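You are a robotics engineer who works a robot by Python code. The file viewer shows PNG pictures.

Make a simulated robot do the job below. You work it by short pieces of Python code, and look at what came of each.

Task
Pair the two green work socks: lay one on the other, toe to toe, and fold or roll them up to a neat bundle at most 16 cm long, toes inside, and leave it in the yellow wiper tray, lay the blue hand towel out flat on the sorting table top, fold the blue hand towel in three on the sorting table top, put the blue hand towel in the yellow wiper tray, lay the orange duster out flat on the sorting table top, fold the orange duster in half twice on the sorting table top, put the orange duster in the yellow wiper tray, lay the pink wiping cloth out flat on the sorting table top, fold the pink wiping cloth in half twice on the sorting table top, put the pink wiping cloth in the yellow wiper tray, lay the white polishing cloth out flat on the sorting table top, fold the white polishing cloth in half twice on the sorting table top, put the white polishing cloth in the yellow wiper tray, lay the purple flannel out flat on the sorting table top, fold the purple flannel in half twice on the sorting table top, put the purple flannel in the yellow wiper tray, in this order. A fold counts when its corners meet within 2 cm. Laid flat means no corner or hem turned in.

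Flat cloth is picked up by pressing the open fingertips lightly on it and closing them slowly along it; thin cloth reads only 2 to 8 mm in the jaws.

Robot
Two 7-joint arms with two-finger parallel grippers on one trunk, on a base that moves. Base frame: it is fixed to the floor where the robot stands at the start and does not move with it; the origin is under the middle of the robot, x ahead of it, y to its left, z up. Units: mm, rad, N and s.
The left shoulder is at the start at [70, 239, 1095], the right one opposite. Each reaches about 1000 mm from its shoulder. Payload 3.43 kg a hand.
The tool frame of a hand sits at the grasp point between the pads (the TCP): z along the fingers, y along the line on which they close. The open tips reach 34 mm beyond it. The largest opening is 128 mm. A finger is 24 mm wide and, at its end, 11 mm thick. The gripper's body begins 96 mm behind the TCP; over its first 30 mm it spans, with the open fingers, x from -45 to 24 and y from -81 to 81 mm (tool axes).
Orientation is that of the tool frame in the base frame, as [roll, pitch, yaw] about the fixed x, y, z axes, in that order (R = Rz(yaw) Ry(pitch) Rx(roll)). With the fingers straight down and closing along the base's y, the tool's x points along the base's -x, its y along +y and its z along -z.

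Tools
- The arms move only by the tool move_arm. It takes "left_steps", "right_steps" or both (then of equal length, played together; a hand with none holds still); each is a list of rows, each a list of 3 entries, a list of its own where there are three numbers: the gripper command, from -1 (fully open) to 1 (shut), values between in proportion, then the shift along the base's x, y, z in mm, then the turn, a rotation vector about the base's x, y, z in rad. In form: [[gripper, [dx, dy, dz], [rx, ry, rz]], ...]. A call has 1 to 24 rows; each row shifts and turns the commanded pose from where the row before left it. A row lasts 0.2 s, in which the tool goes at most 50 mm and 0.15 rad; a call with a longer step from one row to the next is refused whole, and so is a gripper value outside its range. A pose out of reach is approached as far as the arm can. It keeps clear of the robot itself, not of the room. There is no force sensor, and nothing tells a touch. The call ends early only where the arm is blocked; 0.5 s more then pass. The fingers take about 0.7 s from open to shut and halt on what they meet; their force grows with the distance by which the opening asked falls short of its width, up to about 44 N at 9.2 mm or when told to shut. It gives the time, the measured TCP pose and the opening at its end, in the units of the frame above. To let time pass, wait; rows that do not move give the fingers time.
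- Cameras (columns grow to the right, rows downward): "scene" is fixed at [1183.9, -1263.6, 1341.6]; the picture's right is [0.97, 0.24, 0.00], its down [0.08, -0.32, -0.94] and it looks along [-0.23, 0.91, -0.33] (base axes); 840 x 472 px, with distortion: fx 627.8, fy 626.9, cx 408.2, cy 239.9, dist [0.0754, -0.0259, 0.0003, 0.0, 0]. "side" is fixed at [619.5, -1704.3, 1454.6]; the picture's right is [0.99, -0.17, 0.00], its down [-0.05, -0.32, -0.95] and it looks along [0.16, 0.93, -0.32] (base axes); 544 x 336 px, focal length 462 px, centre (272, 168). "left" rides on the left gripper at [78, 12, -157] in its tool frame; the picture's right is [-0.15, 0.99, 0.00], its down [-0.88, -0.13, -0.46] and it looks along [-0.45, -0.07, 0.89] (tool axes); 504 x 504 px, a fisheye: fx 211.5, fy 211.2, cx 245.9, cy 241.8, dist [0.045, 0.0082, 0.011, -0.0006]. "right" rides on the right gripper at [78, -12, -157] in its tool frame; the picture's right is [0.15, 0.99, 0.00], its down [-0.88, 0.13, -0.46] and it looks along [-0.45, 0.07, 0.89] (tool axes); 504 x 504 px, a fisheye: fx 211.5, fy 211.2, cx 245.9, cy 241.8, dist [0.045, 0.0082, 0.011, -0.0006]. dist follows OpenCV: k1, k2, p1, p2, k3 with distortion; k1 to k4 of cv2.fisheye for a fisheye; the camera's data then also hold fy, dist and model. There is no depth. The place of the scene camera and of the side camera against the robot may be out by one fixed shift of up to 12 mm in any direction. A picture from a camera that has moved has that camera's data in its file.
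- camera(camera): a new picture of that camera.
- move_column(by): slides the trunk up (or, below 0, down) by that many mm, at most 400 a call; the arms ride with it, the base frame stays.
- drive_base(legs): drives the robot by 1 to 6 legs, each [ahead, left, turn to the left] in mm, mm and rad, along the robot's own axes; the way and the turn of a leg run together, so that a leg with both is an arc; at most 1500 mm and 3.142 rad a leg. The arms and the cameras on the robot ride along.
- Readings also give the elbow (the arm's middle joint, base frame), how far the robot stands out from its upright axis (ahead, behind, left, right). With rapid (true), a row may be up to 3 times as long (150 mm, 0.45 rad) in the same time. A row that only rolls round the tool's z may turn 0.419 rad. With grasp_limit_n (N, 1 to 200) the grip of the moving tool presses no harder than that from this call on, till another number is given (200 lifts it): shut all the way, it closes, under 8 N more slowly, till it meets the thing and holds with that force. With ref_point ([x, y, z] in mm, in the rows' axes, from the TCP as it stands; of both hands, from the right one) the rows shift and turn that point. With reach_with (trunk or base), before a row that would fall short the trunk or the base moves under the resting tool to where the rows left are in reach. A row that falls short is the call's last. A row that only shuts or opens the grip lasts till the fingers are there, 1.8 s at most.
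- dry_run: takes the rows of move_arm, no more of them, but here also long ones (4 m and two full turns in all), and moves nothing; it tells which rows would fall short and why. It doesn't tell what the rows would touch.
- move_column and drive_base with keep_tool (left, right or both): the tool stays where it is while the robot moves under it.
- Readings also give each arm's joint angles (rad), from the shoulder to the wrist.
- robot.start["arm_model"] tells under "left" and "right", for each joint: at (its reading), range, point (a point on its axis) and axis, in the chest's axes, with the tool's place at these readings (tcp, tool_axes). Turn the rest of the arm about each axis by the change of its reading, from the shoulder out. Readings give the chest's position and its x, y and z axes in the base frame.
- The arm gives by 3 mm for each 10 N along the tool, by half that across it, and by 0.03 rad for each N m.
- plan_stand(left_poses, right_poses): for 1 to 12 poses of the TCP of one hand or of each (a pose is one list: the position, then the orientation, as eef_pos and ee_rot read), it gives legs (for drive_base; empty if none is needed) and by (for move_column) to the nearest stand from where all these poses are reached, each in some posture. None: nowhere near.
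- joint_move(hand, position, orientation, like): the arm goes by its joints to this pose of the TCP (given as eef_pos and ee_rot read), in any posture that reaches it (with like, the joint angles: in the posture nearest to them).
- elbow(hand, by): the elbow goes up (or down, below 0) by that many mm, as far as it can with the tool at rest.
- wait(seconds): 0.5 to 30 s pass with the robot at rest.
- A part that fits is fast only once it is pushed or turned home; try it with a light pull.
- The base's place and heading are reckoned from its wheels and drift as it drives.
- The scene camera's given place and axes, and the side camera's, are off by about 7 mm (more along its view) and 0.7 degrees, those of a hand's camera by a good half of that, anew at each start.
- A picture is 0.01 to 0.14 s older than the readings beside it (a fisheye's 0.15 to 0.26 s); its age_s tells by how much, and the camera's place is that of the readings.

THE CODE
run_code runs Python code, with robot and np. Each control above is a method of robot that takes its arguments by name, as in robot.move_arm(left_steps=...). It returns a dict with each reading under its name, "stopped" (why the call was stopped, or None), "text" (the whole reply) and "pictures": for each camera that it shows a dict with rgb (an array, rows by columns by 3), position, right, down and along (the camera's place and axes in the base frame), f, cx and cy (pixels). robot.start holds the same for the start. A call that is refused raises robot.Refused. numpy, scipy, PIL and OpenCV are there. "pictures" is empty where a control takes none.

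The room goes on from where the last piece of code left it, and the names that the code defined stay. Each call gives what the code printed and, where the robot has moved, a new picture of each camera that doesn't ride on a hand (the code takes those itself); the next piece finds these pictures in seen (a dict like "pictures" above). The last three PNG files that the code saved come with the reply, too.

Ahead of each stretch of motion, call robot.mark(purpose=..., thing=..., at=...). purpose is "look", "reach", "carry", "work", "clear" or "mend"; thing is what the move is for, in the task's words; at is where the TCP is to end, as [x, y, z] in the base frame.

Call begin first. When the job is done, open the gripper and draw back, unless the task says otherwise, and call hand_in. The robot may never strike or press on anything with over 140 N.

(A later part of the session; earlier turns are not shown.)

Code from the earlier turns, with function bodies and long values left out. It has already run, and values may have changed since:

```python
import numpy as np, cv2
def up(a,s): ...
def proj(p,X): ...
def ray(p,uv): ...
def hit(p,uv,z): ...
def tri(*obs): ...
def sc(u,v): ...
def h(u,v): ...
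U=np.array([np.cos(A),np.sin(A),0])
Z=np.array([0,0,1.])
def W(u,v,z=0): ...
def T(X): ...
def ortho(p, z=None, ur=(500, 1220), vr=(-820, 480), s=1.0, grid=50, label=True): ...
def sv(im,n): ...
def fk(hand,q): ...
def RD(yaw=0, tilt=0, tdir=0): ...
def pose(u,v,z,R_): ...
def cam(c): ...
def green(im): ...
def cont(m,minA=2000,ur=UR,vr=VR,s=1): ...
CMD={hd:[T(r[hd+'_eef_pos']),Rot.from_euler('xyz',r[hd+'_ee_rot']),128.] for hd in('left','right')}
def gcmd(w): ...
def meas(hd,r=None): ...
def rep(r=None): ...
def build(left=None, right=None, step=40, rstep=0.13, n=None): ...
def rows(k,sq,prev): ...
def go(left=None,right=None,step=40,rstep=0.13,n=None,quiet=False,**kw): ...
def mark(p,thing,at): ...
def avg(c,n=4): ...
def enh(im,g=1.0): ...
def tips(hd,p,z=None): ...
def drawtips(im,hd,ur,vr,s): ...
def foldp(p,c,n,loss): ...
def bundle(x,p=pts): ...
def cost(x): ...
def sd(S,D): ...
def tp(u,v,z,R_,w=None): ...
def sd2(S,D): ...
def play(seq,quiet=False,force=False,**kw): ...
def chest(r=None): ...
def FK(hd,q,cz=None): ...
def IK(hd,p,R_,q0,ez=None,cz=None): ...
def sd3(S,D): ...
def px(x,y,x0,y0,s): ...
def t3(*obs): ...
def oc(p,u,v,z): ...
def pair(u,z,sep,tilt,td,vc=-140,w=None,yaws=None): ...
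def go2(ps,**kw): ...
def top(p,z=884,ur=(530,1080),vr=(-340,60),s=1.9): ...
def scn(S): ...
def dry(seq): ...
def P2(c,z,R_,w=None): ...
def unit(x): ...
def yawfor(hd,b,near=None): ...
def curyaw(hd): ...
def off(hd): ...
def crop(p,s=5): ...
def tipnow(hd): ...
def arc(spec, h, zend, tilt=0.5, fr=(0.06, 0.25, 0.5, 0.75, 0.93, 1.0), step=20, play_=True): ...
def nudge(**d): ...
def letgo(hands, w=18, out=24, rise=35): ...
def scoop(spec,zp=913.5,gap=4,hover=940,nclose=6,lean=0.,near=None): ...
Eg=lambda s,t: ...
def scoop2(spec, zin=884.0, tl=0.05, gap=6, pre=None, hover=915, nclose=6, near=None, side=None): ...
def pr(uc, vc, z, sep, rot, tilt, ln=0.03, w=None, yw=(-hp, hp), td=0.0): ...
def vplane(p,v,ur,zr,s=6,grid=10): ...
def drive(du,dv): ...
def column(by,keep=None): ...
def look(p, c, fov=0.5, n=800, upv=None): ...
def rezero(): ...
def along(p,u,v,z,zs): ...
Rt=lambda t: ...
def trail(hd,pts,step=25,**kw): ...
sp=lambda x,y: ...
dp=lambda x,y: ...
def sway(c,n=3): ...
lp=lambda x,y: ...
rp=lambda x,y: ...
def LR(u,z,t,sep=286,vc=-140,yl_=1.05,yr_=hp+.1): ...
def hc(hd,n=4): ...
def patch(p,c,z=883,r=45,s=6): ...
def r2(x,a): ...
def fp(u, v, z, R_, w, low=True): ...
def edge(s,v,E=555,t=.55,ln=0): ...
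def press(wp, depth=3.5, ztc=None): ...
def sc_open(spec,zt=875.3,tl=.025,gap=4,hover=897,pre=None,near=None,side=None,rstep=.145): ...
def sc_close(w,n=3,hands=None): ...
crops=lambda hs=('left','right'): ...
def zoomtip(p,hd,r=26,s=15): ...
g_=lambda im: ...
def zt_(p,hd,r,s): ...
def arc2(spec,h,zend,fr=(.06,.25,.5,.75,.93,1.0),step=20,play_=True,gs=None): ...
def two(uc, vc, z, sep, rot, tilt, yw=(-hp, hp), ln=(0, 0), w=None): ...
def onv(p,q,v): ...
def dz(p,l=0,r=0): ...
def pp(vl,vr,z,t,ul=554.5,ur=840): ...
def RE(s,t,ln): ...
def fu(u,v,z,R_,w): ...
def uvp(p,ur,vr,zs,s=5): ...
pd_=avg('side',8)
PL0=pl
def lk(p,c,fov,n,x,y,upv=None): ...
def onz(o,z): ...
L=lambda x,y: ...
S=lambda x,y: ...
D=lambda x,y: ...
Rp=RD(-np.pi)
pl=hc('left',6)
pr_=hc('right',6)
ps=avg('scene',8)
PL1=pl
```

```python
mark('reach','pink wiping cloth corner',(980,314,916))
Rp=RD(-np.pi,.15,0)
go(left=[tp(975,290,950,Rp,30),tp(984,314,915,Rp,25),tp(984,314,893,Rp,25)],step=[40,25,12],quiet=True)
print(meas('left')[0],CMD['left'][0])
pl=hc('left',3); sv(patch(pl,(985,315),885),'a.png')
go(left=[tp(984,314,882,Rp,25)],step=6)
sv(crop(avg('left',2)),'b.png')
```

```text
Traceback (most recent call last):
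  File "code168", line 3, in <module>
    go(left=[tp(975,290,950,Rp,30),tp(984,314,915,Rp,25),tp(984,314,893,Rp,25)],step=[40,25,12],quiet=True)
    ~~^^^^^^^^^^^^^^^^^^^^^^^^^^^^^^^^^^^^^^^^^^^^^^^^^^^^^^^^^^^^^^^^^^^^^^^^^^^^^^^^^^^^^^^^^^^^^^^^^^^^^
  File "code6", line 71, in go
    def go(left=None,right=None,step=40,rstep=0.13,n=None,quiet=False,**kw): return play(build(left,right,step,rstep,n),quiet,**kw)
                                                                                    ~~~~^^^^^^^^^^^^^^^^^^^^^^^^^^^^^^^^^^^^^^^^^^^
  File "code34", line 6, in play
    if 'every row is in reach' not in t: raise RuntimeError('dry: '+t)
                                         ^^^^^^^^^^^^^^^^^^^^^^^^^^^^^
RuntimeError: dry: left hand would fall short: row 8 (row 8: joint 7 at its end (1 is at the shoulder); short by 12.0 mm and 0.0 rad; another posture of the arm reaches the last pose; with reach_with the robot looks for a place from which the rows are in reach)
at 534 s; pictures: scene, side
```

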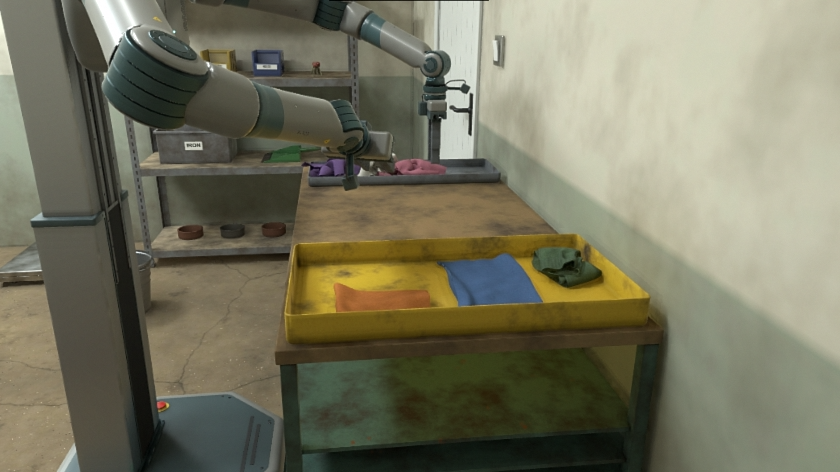

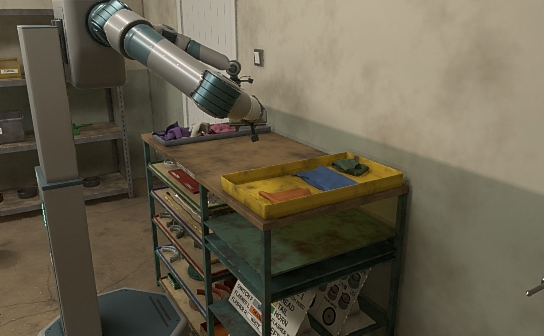

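```python
print(robot.start['arm_model']['left']['joints'][6] if 'joints' in robot.start['arm_model']['left'] else list(robot.start['arm_model']['left'].keys()))
ok=None
for y in (-2.95,-2.85,-2.75,-2.6):
    Rp=RD(y,.18,y+np.pi)
    t=dry(build(left=[tp(975,290,950,Rp,30),tp(983,314,915,Rp,25),tp(983,314,893,Rp,25),tp(983,314,880,Rp,25),tp(986,303,880,Rp,25)],step=[40,25,12,6,6]))
    print(y,t[:150])
```

```text
['at', 'range', 'point', 'axis', 'slides', 'tcp', 'tool_axes']
-2.95 every row is in reach
-2.85 every row is in reach
-2.75 every row is in reach
-2.6 every row is in reach
at 534 s; pictures: scene, side
```

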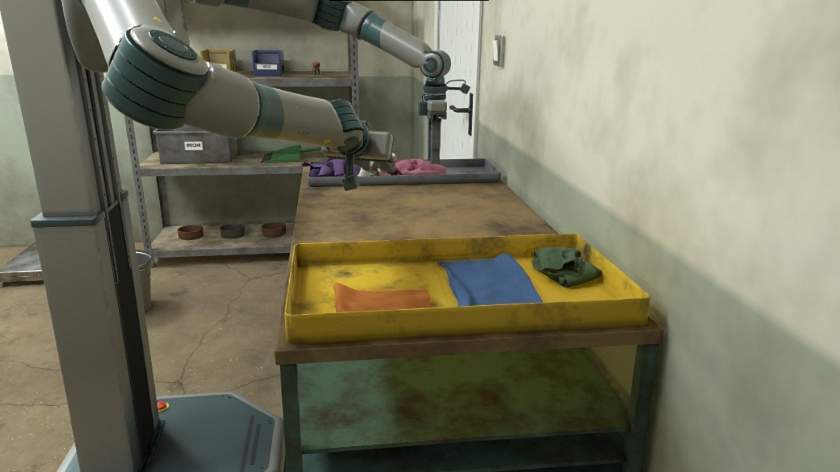

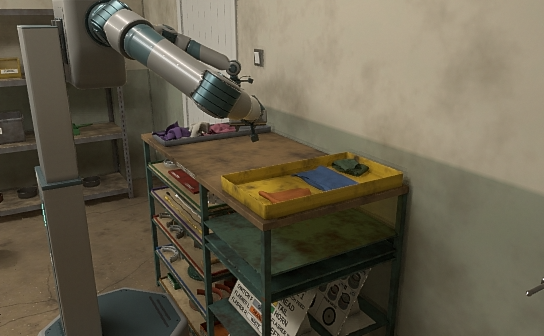

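```python
y=-2.92; Rp=RD(y,.16,y+np.pi)
go(left=[tp(975,290,950,Rp,30),tp(984,315,915,Rp,25),tp(984,315,893,Rp,25)],step=[40,25,12],quiet=True)
print(meas('left')[0],CMD['left'][0])
pl=hc('left',3); sv(patch(pl,(985,315),885),'a.png')
go(left=[tp(984,315,882,Rp,25)],step=6)
sv(crop(avg('left',2)),'b.png')
```

```text
[979.32774194 314.43993682 927.3       ] [978.71562953 313.80947195 926.56572763]
left [979.8 315.2 919.7] err [1.1 1.4 4.1] rot 0.005 w 24.7 q [1.25, 0.59, -1.8, 0.7, 1.66, -0.95, -2.78]
right [ 732.4 -316.2 1056.5] err [-1.6  2.   1.1] rot 0.008 w 43.2 q [0.68, 1.1, -1.2, 2.0, 1.88, -0.37, -0.96]
t 536.6 stopped None chest z 1426.6
at 537 s; pictures: scene, side, a.png, b.png
```

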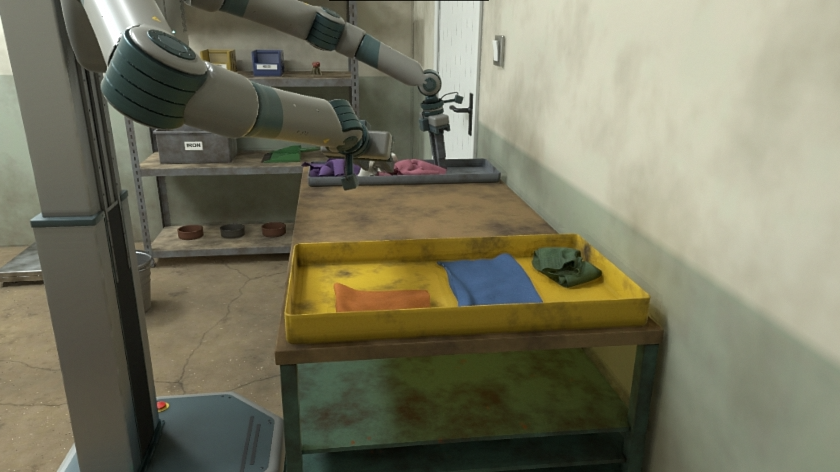

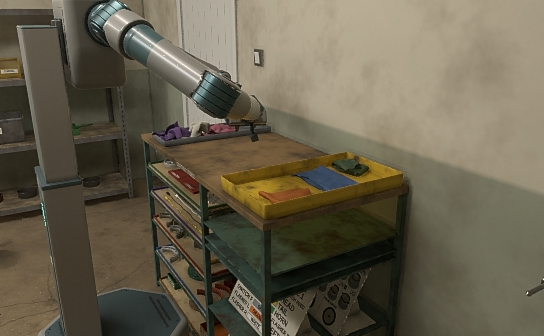

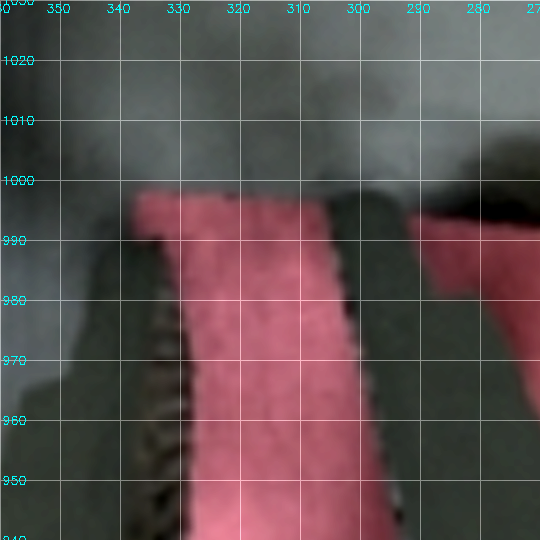

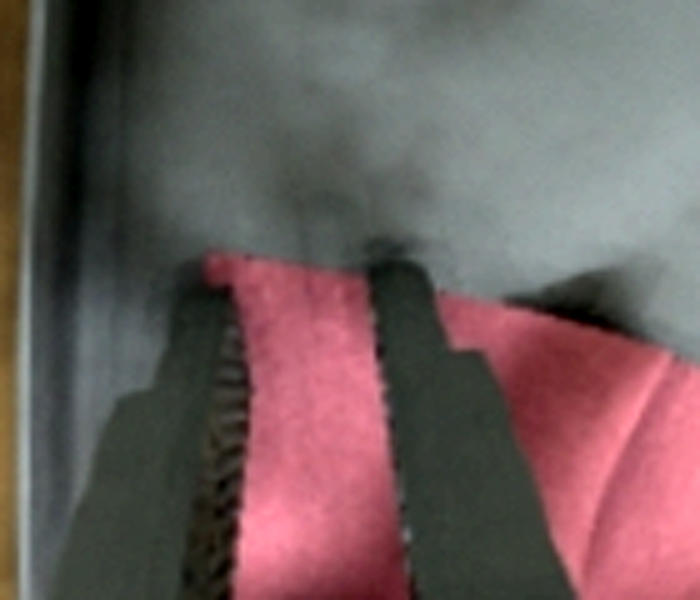

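```python
go(left=[tp(986.2,305,882,Rp,0)],n=[6])
sv(crop(avg('left',2)),'b.png')
```

```text
left [981.6 306.6 921. ] err [0.7 2.8 5.4] rot 0.004 w 0.0 q [1.26, 0.58, -1.81, 0.72, 1.64, -0.95, -2.74]
right [ 732.9 -316.  1056.4] err [-1.1  2.2  1. ] rot 0.008 w 43.2 q [0.68, 1.1, -1.2, 2.0, 1.88, -0.37, -0.96]
t 538.1 stopped None chest z 1426.5
at 538 s; pictures: scene, side, b.png
```

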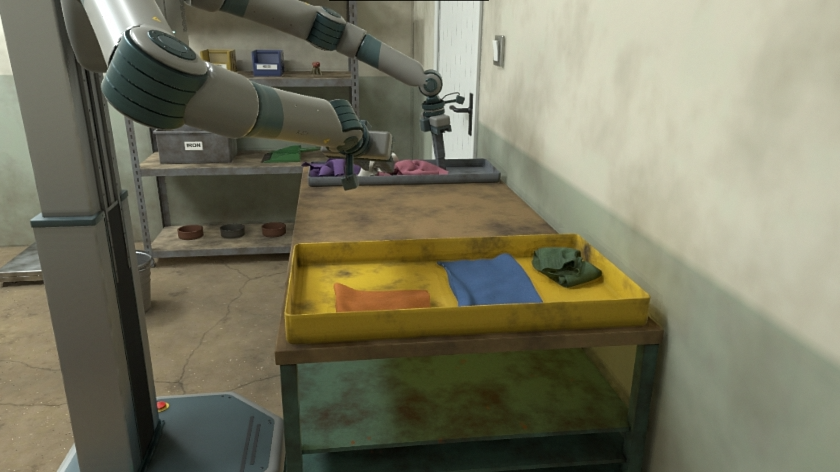

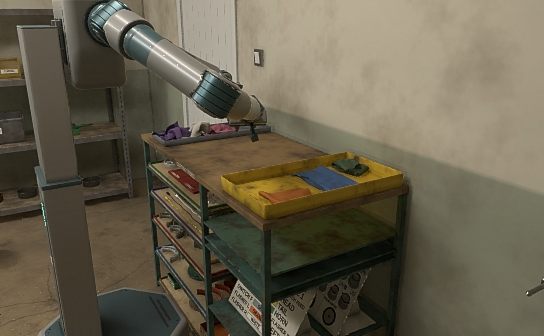

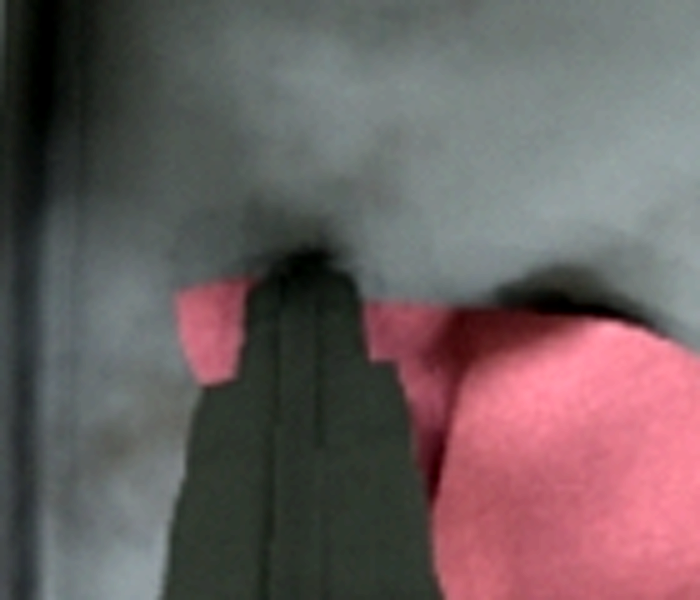

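```python
mark('mend','pink wiping cloth corner',(982,284,917))
go(left=[tp(985,303,892,Rp,10),tp(984,297,892,Rp,46),tp(984,297,883.5,Rp,46)],step=[12,10,5],n=[1,2,2],quiet=True)
print(meas('left')[0],CMD['left'][0]); a=crop(avg('left',2))
go(left=[tp(986.5,287,883.5,Rp,26)],n=[5])
sv(np.hstack([a,crop(avg('left',2))]),'b.png')
```

```text
[978.55426389 296.17790704 920.3       ] [978.71562953 295.80947195 917.06572763]
left [981.3 288.  921.5] err [0.1 2.2 4.4] rot 0.004 w 26.0 q [1.27, 0.57, -1.84, 0.76, 1.63, -0.94, -2.69]
right [ 732.7 -316.5 1056.4] err [-1.3  1.8  1. ] rot 0.009 w 43.2 q [0.67, 1.1, -1.2, 1.99, 1.89, -0.37, -0.97]
t 540.9 stopped None chest z 1429.2
at 541 s; pictures: scene, side, b.png
```

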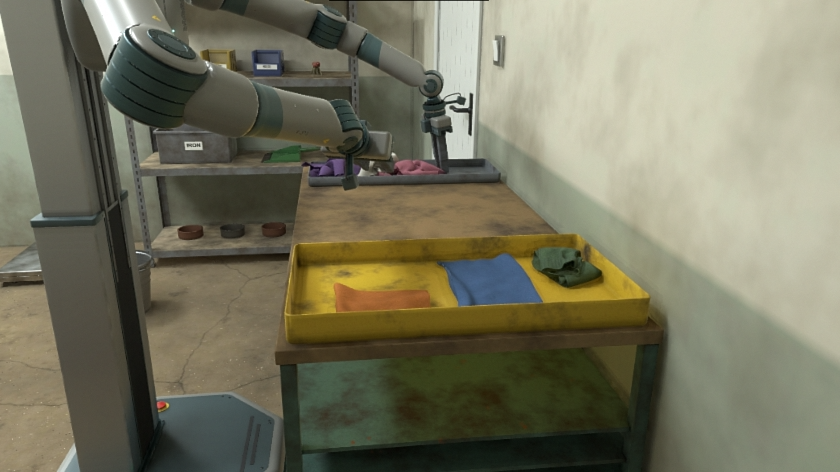

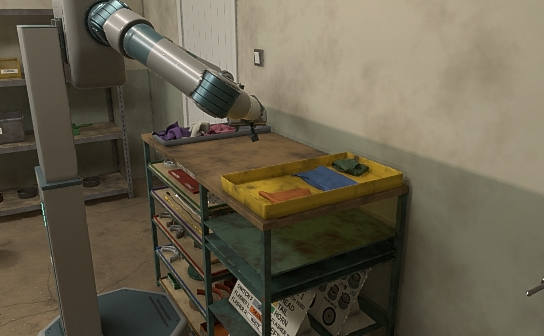

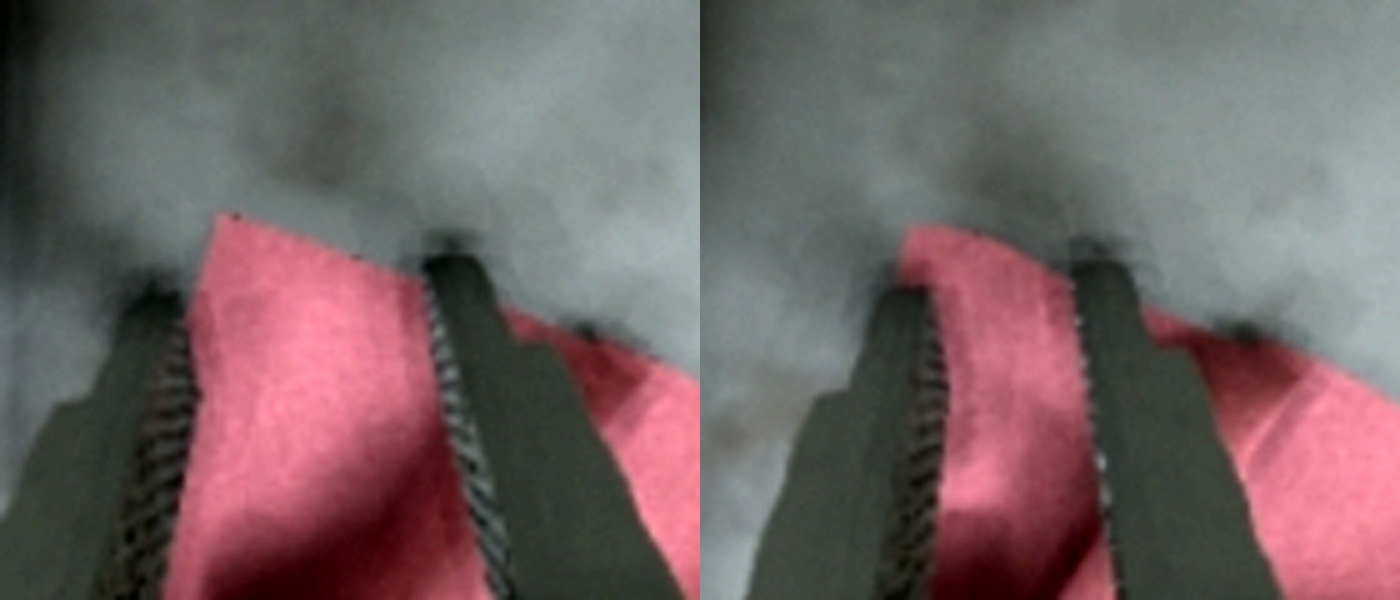

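```python
go(left=[tp(989,276.5,884,Rp,0)],n=[5])
sv(crop(avg('left',2)),'b.png')
```

```text
left [983.9 275.8 920.2] err [0.2 0.5 2.6] rot 0.004 w 1.7 q [1.27, 0.55, -1.84, 0.75, 1.63, -0.95, -2.68]
right [ 732.8 -316.5 1056.4] err [-1.2  1.7  1. ] rot 0.009 w 43.2 q [0.67, 1.1, -1.2, 2.0, 1.89, -0.37, -0.97]
t 542.2 stopped None chest z 1429.2
at 542 s; pictures: scene, side, b.png
```

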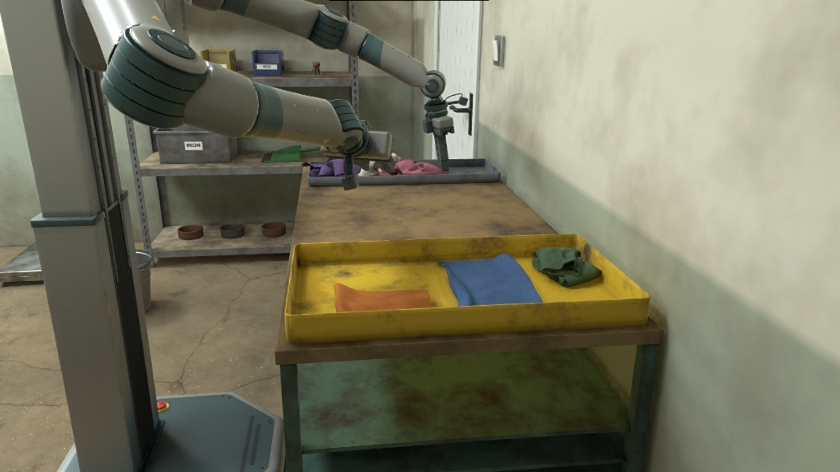

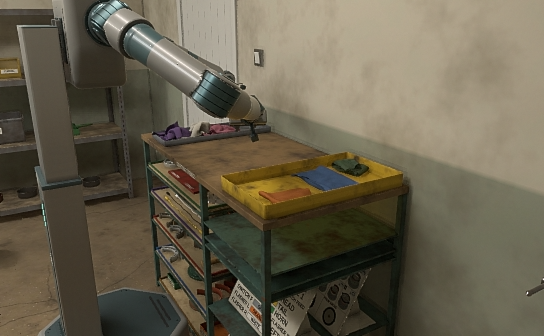

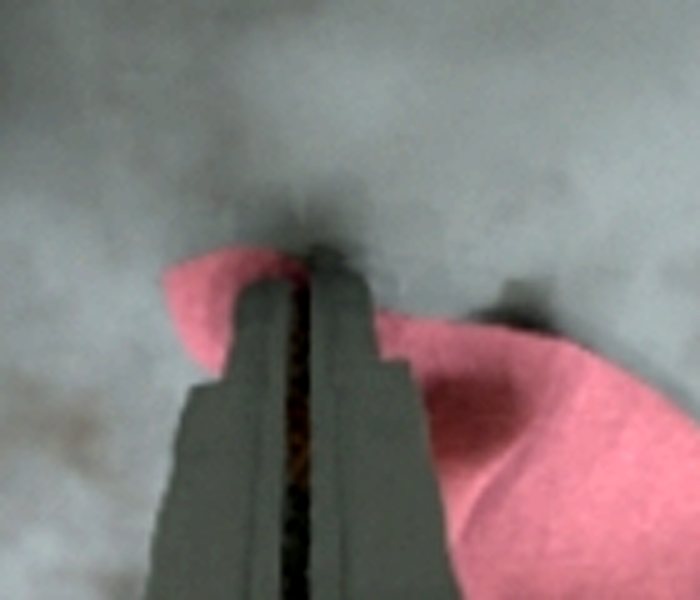

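```python
mark('carry','pink wiping cloth',(795,-45,1370))
go(left=[tp(990,274,905,Rp),tp(985,262,990,Rp),tp(970,245,1100,RD(-2.7,.16,.3))],step=[8,18,22])
ps=avg('scene',3); pd_=avg('side',3); pr_=hc('right',3)
sv(np.hstack([look(ps,(880,250,990),.3,700),look(pr_,(880,250,990),.75,700)]),'a.png')
pl=hc('left',2); sv(pl['rgb'],'b.png')
```

```text
left [ 964.4  243.8 1134. ] err [-0.4  0.4  0.4] rot 0.009 w 1.7 q [1.66, 0.74, -1.9, 1.26, 1.6, -1.22, -2.17]
right [ 732.9 -316.2 1056.2] err [-1.1  2.   0.8] rot 0.009 w 43.2 q [0.68, 1.1, -1.2, 2.01, 1.88, -0.37, -0.94]
t 545.6 stopped None chest z 1423.7
at 547 s; pictures: scene, side, a.png, b.png
```

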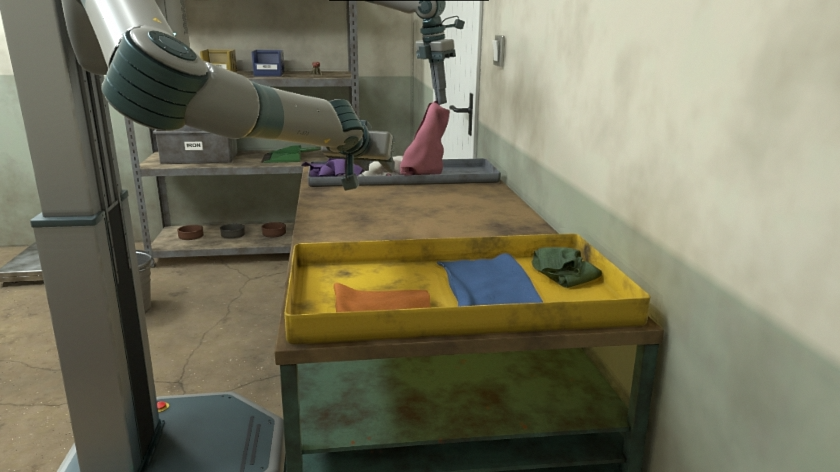

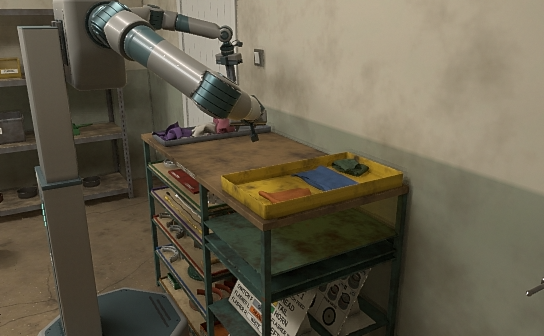

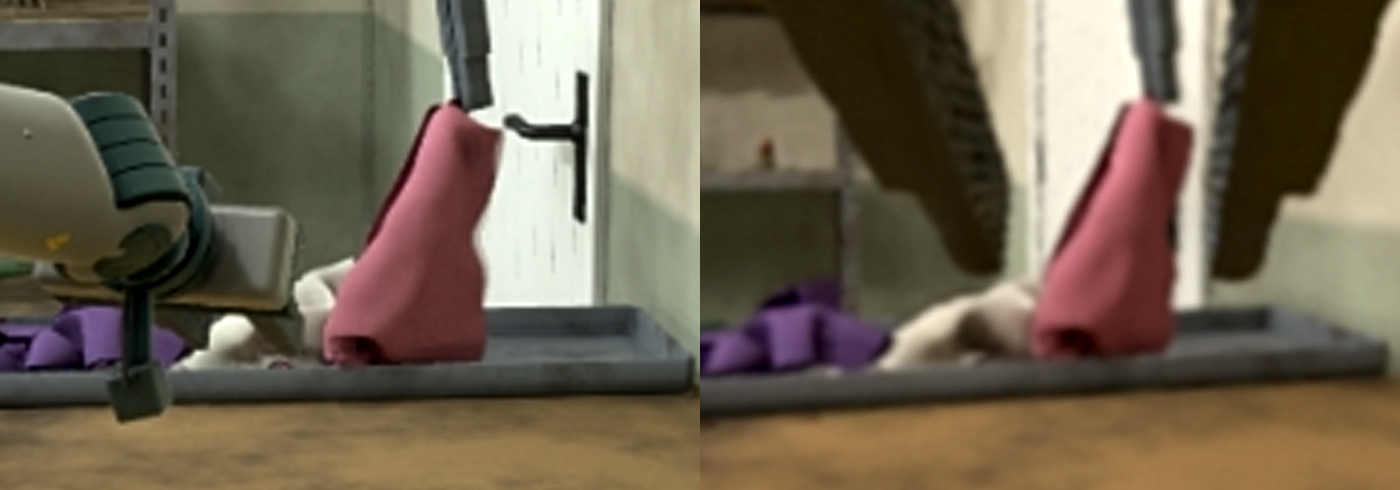

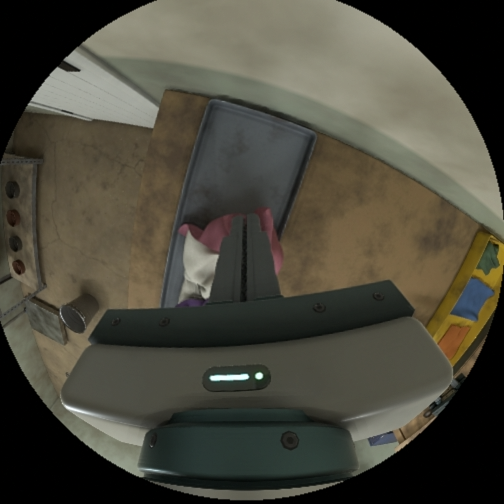

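```python
go(left=[tp(950,235,1180,RD(-2.5,.14,.3)),tp(925,225,1260,RD(-2.3,.1,.3))],step=[18,18])
ps=avg('scene',3); pd_=avg('side',3); pr_=hc('right',3)
sv(np.hstack([look(ps,(880,250,1030),.34,700),look(pr_,(880,250,1050),1.0,700)]),'a.png')
pl=hc('left',2); sv(pl['rgb'],'b.png')
```

```text
left [ 920.5  224.8 1294.1] err [-1.2  0.8  0.3] rot 0.004 w 1.3 q [1.91, 0.78, -1.86, 1.4, 1.74, -1.5, -1.72]
right [ 732.9 -317.2 1056. ] err [-1.2  1.1  0.6] rot 0.009 w 43.2 q [0.68, 1.1, -1.2, 2.0, 1.88, -0.37, -0.95]
t 549.5 stopped None chest z 1424.2
at 550 s; pictures: scene, side, a.png, b.png
```

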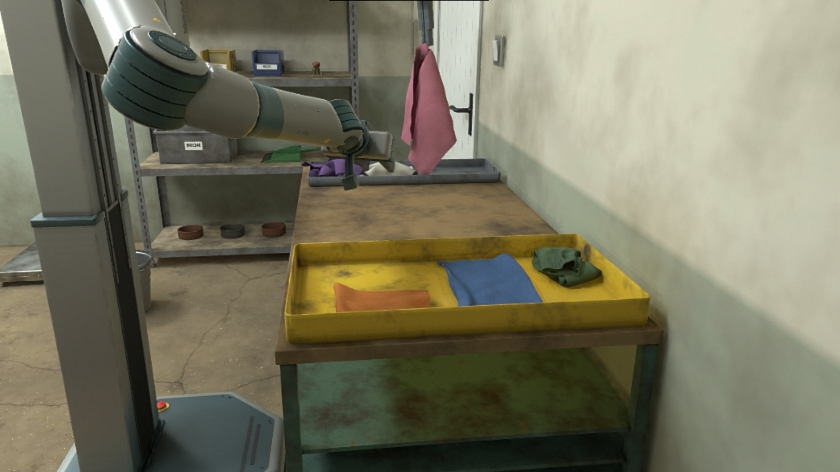

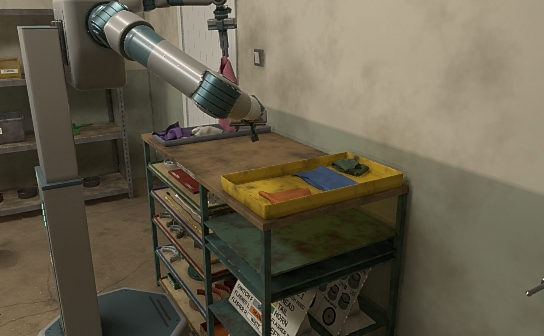

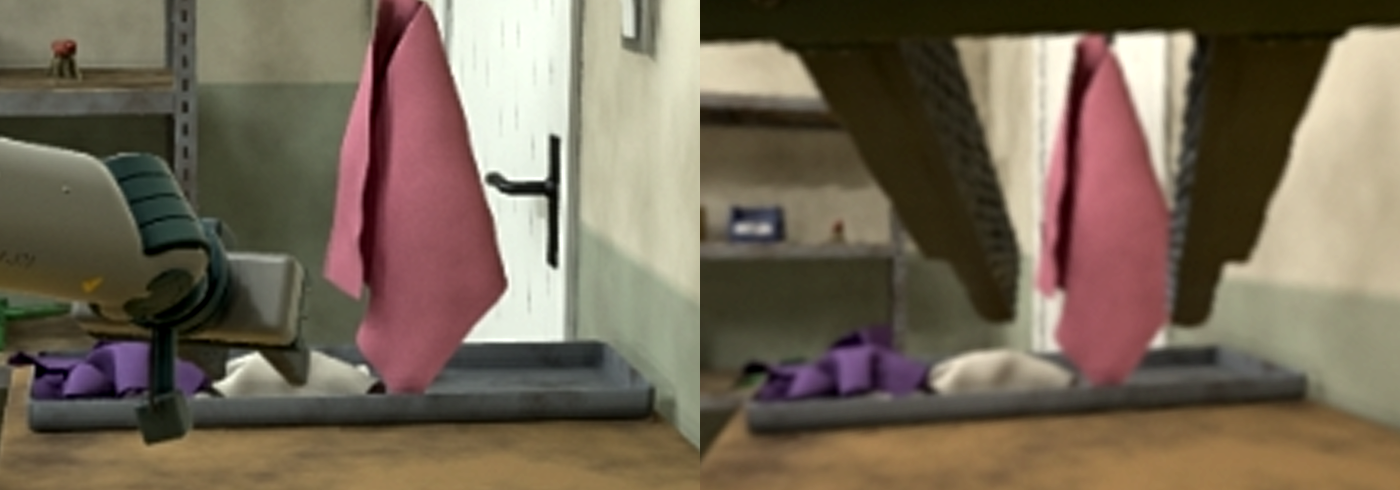

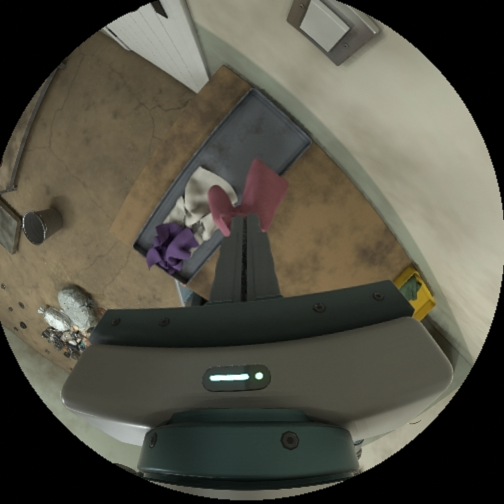

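```python
ps=avg('scene',8); pd_=avg('side',8); pl=hc('left',4)
sv(np.hstack([look(ps,(920,225,1240),.1,700),look(pd_,(920,225,1240),.1,700)]),'a.png')
sv(enh(up(pl['rgb'][140:280,185:325],6)),'b.png')
sv(np.hstack([look(ps,(920,225,1070),.36,900)[:,250:650],look(pr_,(920,225,1080),1.0,900)[:,250:650]]),'c.png')
r=robot.camera(camera='left'); print(r.get('left_gripper_width'))
```

```text
None
at 553 s; pictures: a.png, b.png, c.png
```

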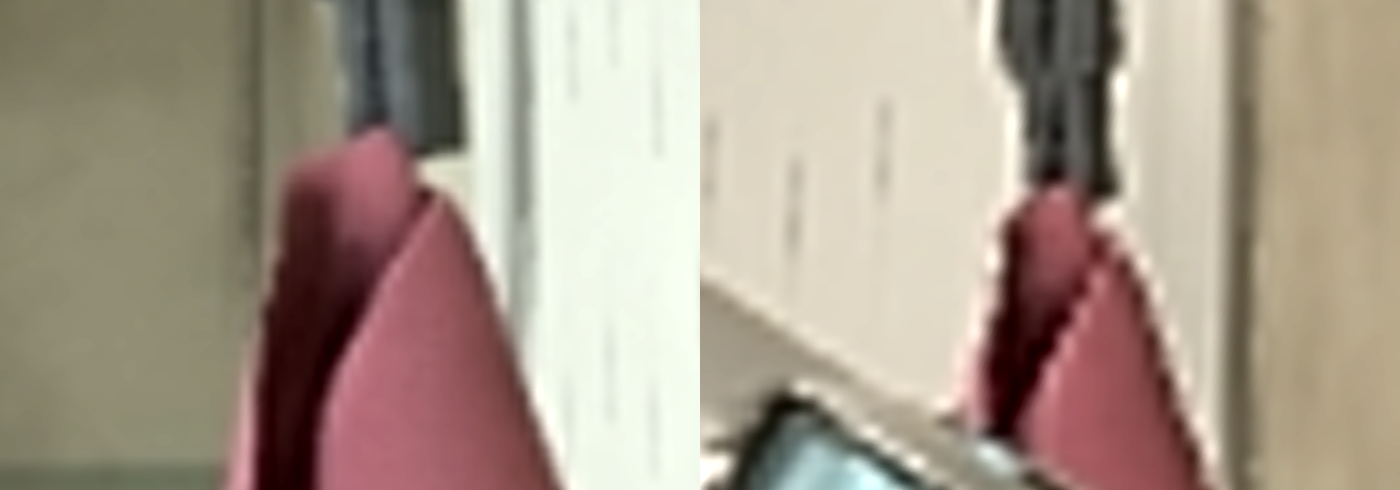

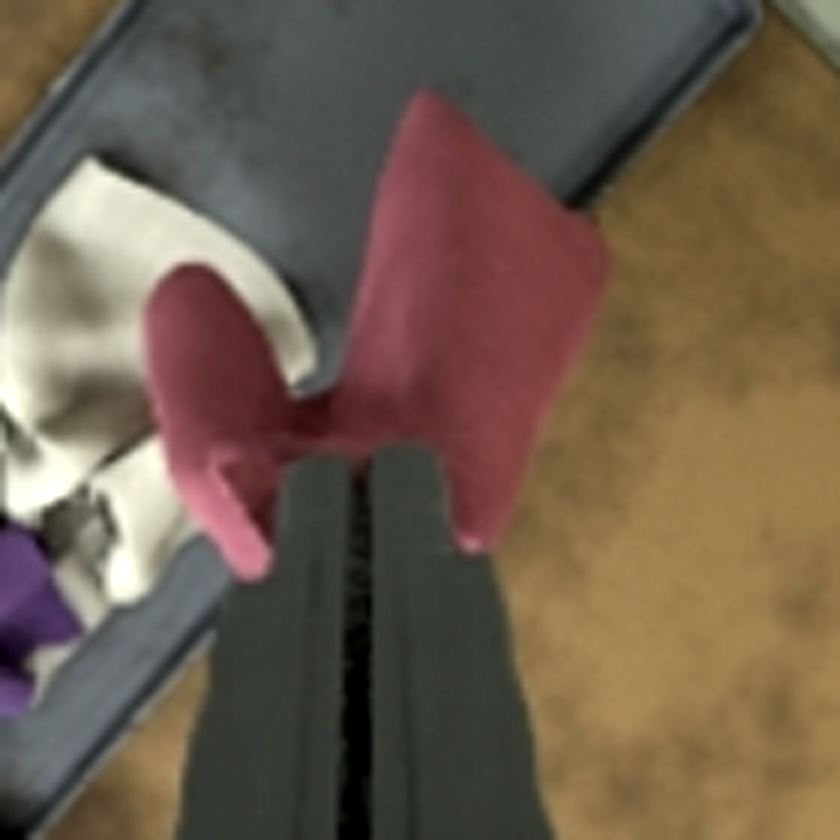

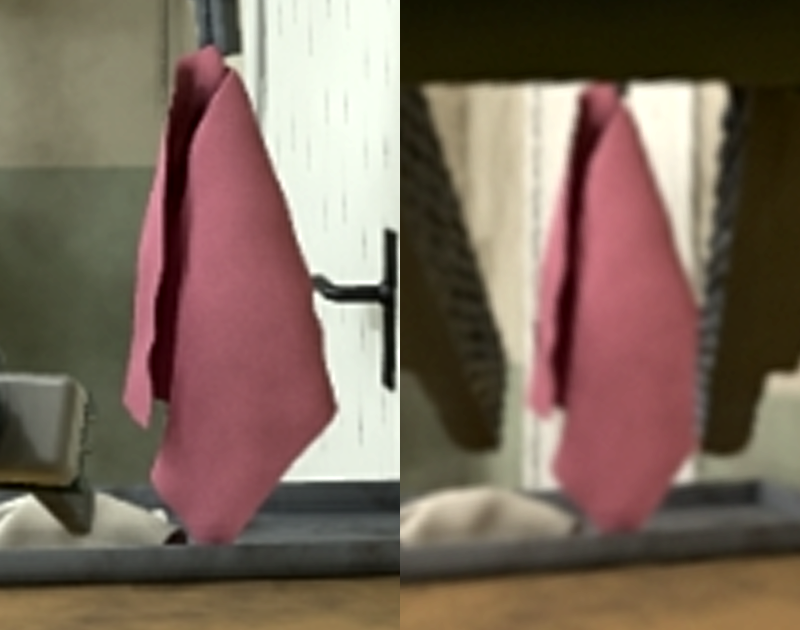

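```python
go(left=[tp(905,215,1322,RD(-2.2,.08,.3)),tp(860,120,1330,RD(-2.0,.04,.3)),tp(815,0,1325,RD(-1.8)),tp(803,-35,1318,RD(-1.75)),tp(800,-45,1315,RD(-1.75))],step=[16,22,22,12,6])
print(sway('right'))
ps=avg('scene',3); pd_=avg('side',3); pr_=hc('right',3); pl=hc('left',3)
sv(np.hstack([look(ps,(800,-45,1110),.45,900)[:,250:650],look(pd_,(800,-45,1110),.36,900)[:,250:650],look(pr_,(800,-45,1060),.9,900)[:,150:750]]),'a.png')
sv(enh(up(pl['rgb'][140:280,185:325],6)),'b.png')
```

```text
left [ 798.1  -45.3 1350.9] err [-1.9 -0.3  1.9] rot 0.003 w 1.3 q [2.04, 0.45, -1.81, 1.71, 1.98, -1.5, -0.56]
right [ 731.8 -318.  1057. ] err [-2.2  0.2  1.6] rot 0.009 w 43.2 q [0.68, 1.1, -1.2, 2.0, 1.88, -0.37, -0.95]
t 558.4 stopped None chest z 1424.0
238
at 560 s; pictures: scene, side, a.png, b.png
```

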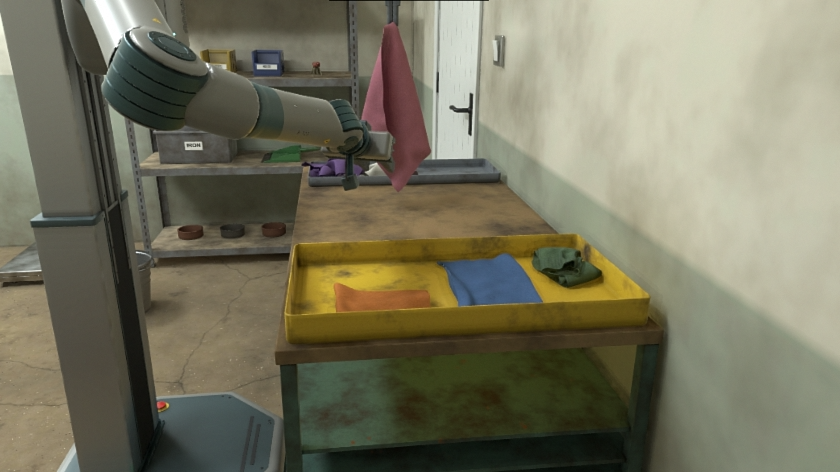

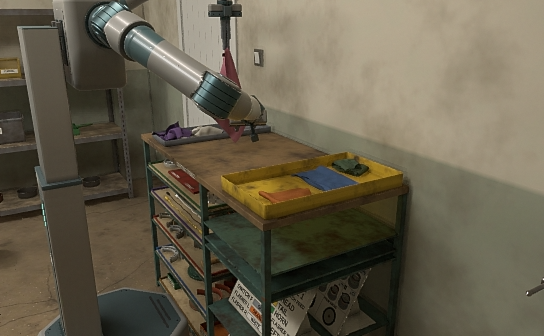

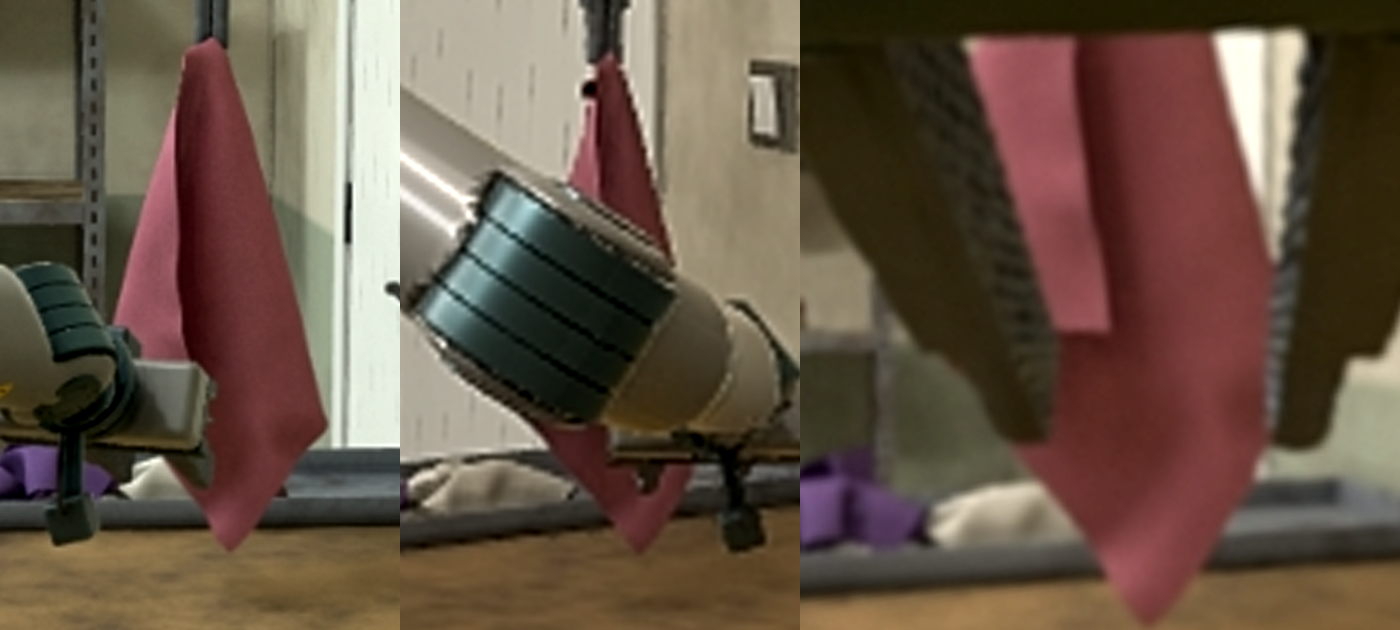

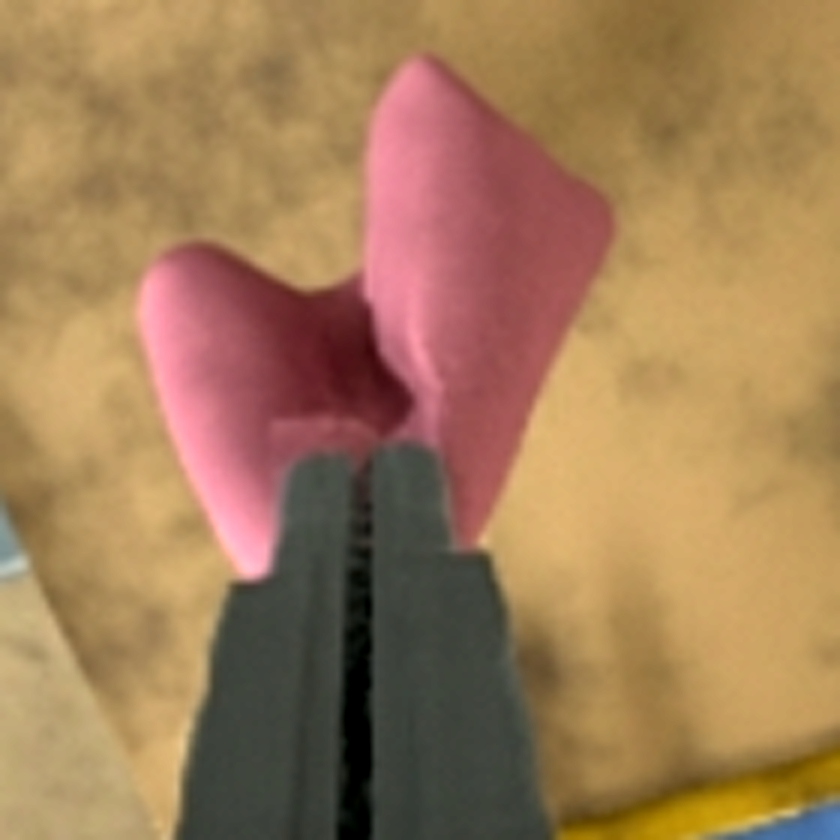

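```python
ps=avg('scene',6); pr_=hc('right',6); pd_=avg('side',6)
c=(775,-60,1080)
sv(np.hstack([look(ps,c,.16,700),look(pr_,c,.5,700)]),'a.png')
print(T(ps['position']),T(pr_['position']),T(pd_['position']))
sv(look(pd_,(790,-50,1180),.2,800),'b.png')
```

```text
[  645.2954979  -1606.98083697  1341.6       ] [ 678.24365281 -488.4051634  1055.37760531] [  -40.53735669 -1812.94662434  1454.6       ]
at 561 s; pictures: a.png, b.png
```

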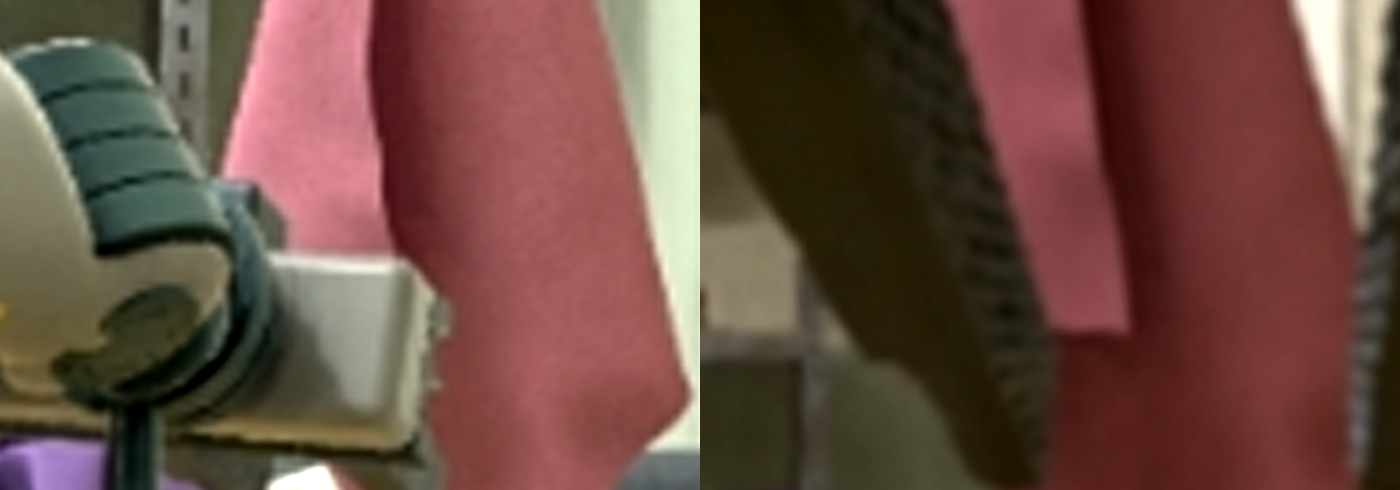

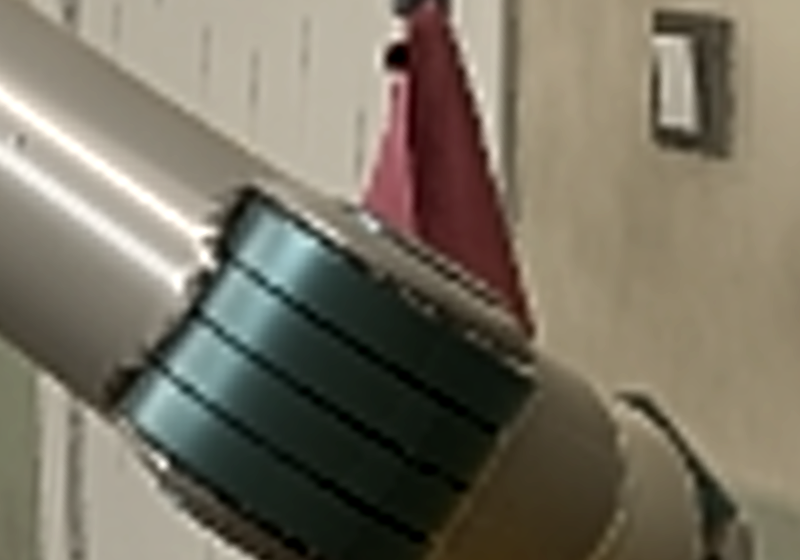

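```python
Rr_=lambda x,y:lk(pr_,c,.5,700,x-700,y); S=lambda x,y:lk(ps,c,.16,700,x,y)
for v in (-120,-90,-60,-30): print(v,onv(*Rr_(1130,331),v),onv(*Rr_(1102,150),v),onv(*S(383,195),v),onv(*S(397,250),v),onv(*S(222,175),v))
pl=hc('left',3)
sv(np.hstack([top(pl,1060,(690,910),(-130,90),3),top(pl,1010,(690,910),(-130,90),3)]),'a.png')
```

```text
-120 [ 784.  -120.  1053.2] [ 776.2 -120.  1102.7] [ 781.7 -120.  1107.4] [ 786.6 -120.  1088. ] [ 726.  -120.  1115.1]
-90 [ 792.6  -90.  1053. ] [ 784.2  -90.  1106.5] [ 784.4  -90.  1102.6] [ 789.4  -90.  1082.9] [ 727.6  -90.  1110.5]
-60 [ 801.2  -60.  1052.8] [ 792.2  -60.  1110.4] [ 787.2  -60.  1097.9] [ 792.3  -60.  1077.7] [ 729.2  -60.  1105.9]
-30 [ 809.8  -30.  1052.6] [ 800.1  -30.  1114.2] [ 789.9  -30.  1093.2] [ 795.1  -30.  1072.6] [ 730.9  -30.  1101.3]
at 561 s; pictures: a.png
```

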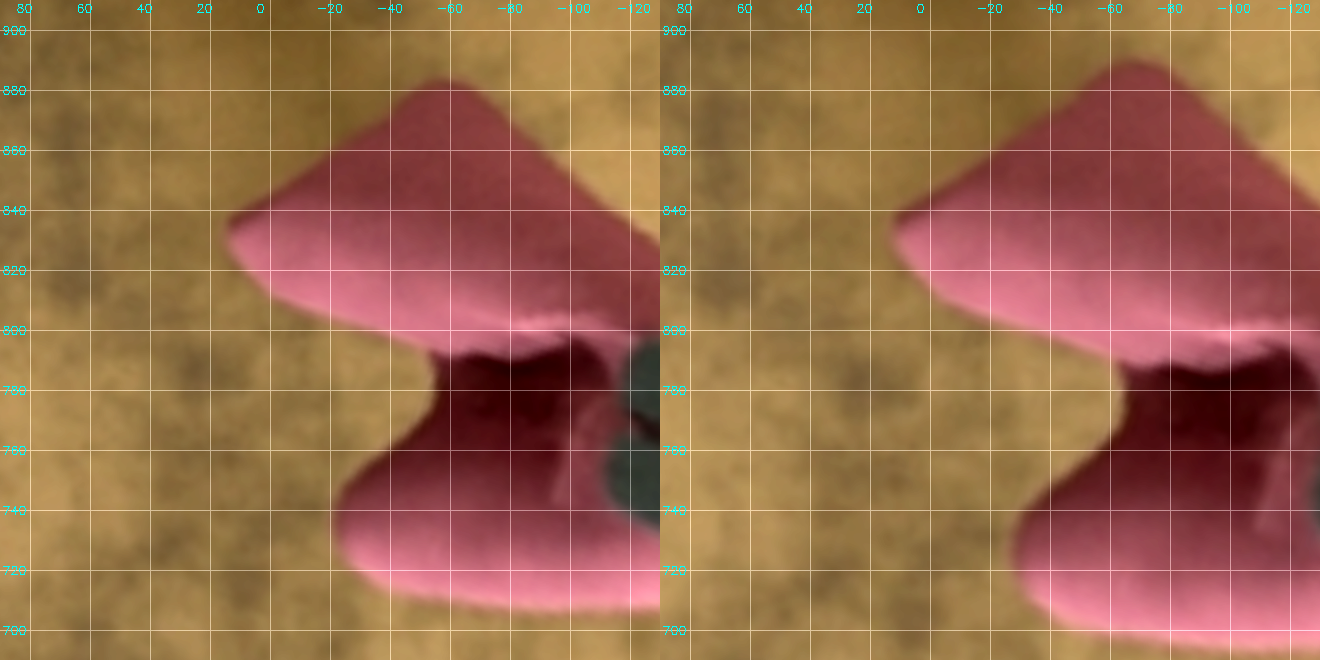

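```python
mark('reach','pink wiping cloth second corner',(757,-100,1075))
go(left=[tp(803,-44,1315,RD(-1.85)),tp(827,-32,1315,RD(-2.65)),tp(830,-30,1315,RD(-2.75))],right=[tp(746,-280,1042,RD(1.24,1.12,1.24),46),tp(756,-205,1060,RD(1.55,1.24,1.55),50),tp(757,-195,1062,RD(1.6,1.25,1.6),50)],rstep=.1,n=[2,0,2])
robot.wait(seconds=1.0); print(sway('right'))
```

```text
left [ 828.8  -29.8 1349.4] err [-1.2  0.2  0.4] rot 0.005 w 1.3 q [1.95, 0.47, -1.69, 1.62, 1.9, -1.6, -1.61]
right [ 756.3 -226.8 1074.6] err [-1.6  0.4  1.9] rot 0.005 w 49.9 q [0.7, 0.79, -1.04, 1.71, 2.19, -0.85, -1.37]
t 563.7 stopped None chest z 1424.3
1050
at 565 s; pictures: scene, side
```

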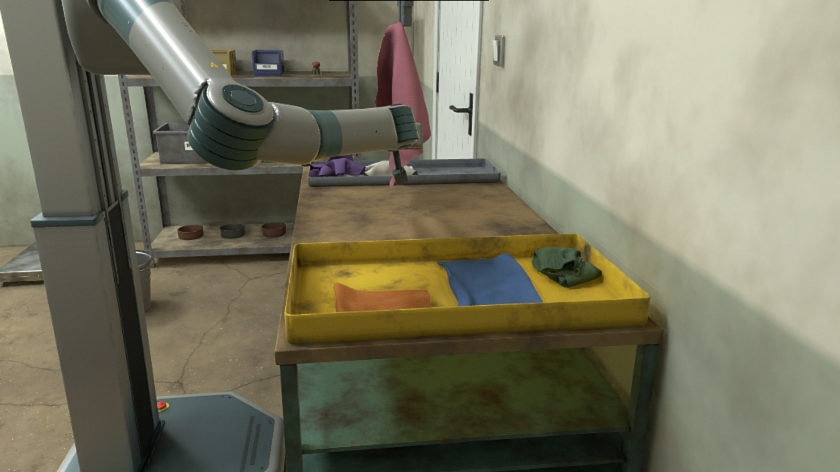

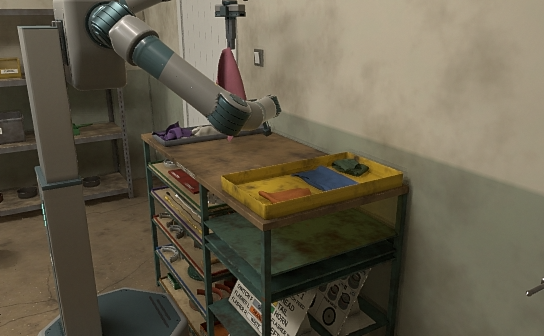

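```python
ps=avg('scene',4); pr_=hc('right',4); pd_=avg('side',4); pl=hc('left',4)
c=(765,-60,1070)
sv(np.hstack([look(ps,(800,-45,1110),.36,900)[:,250:650],look(pr_,c,.9,900)]),'a.png')
sv(np.hstack([top(pl,1055,(700,940),(-150,70),3),look(pd_,(800,-45,1110),.3,1029)[:720,300:750]]),'b.png')
```

```text
at 566 s; pictures: a.png, b.png
```

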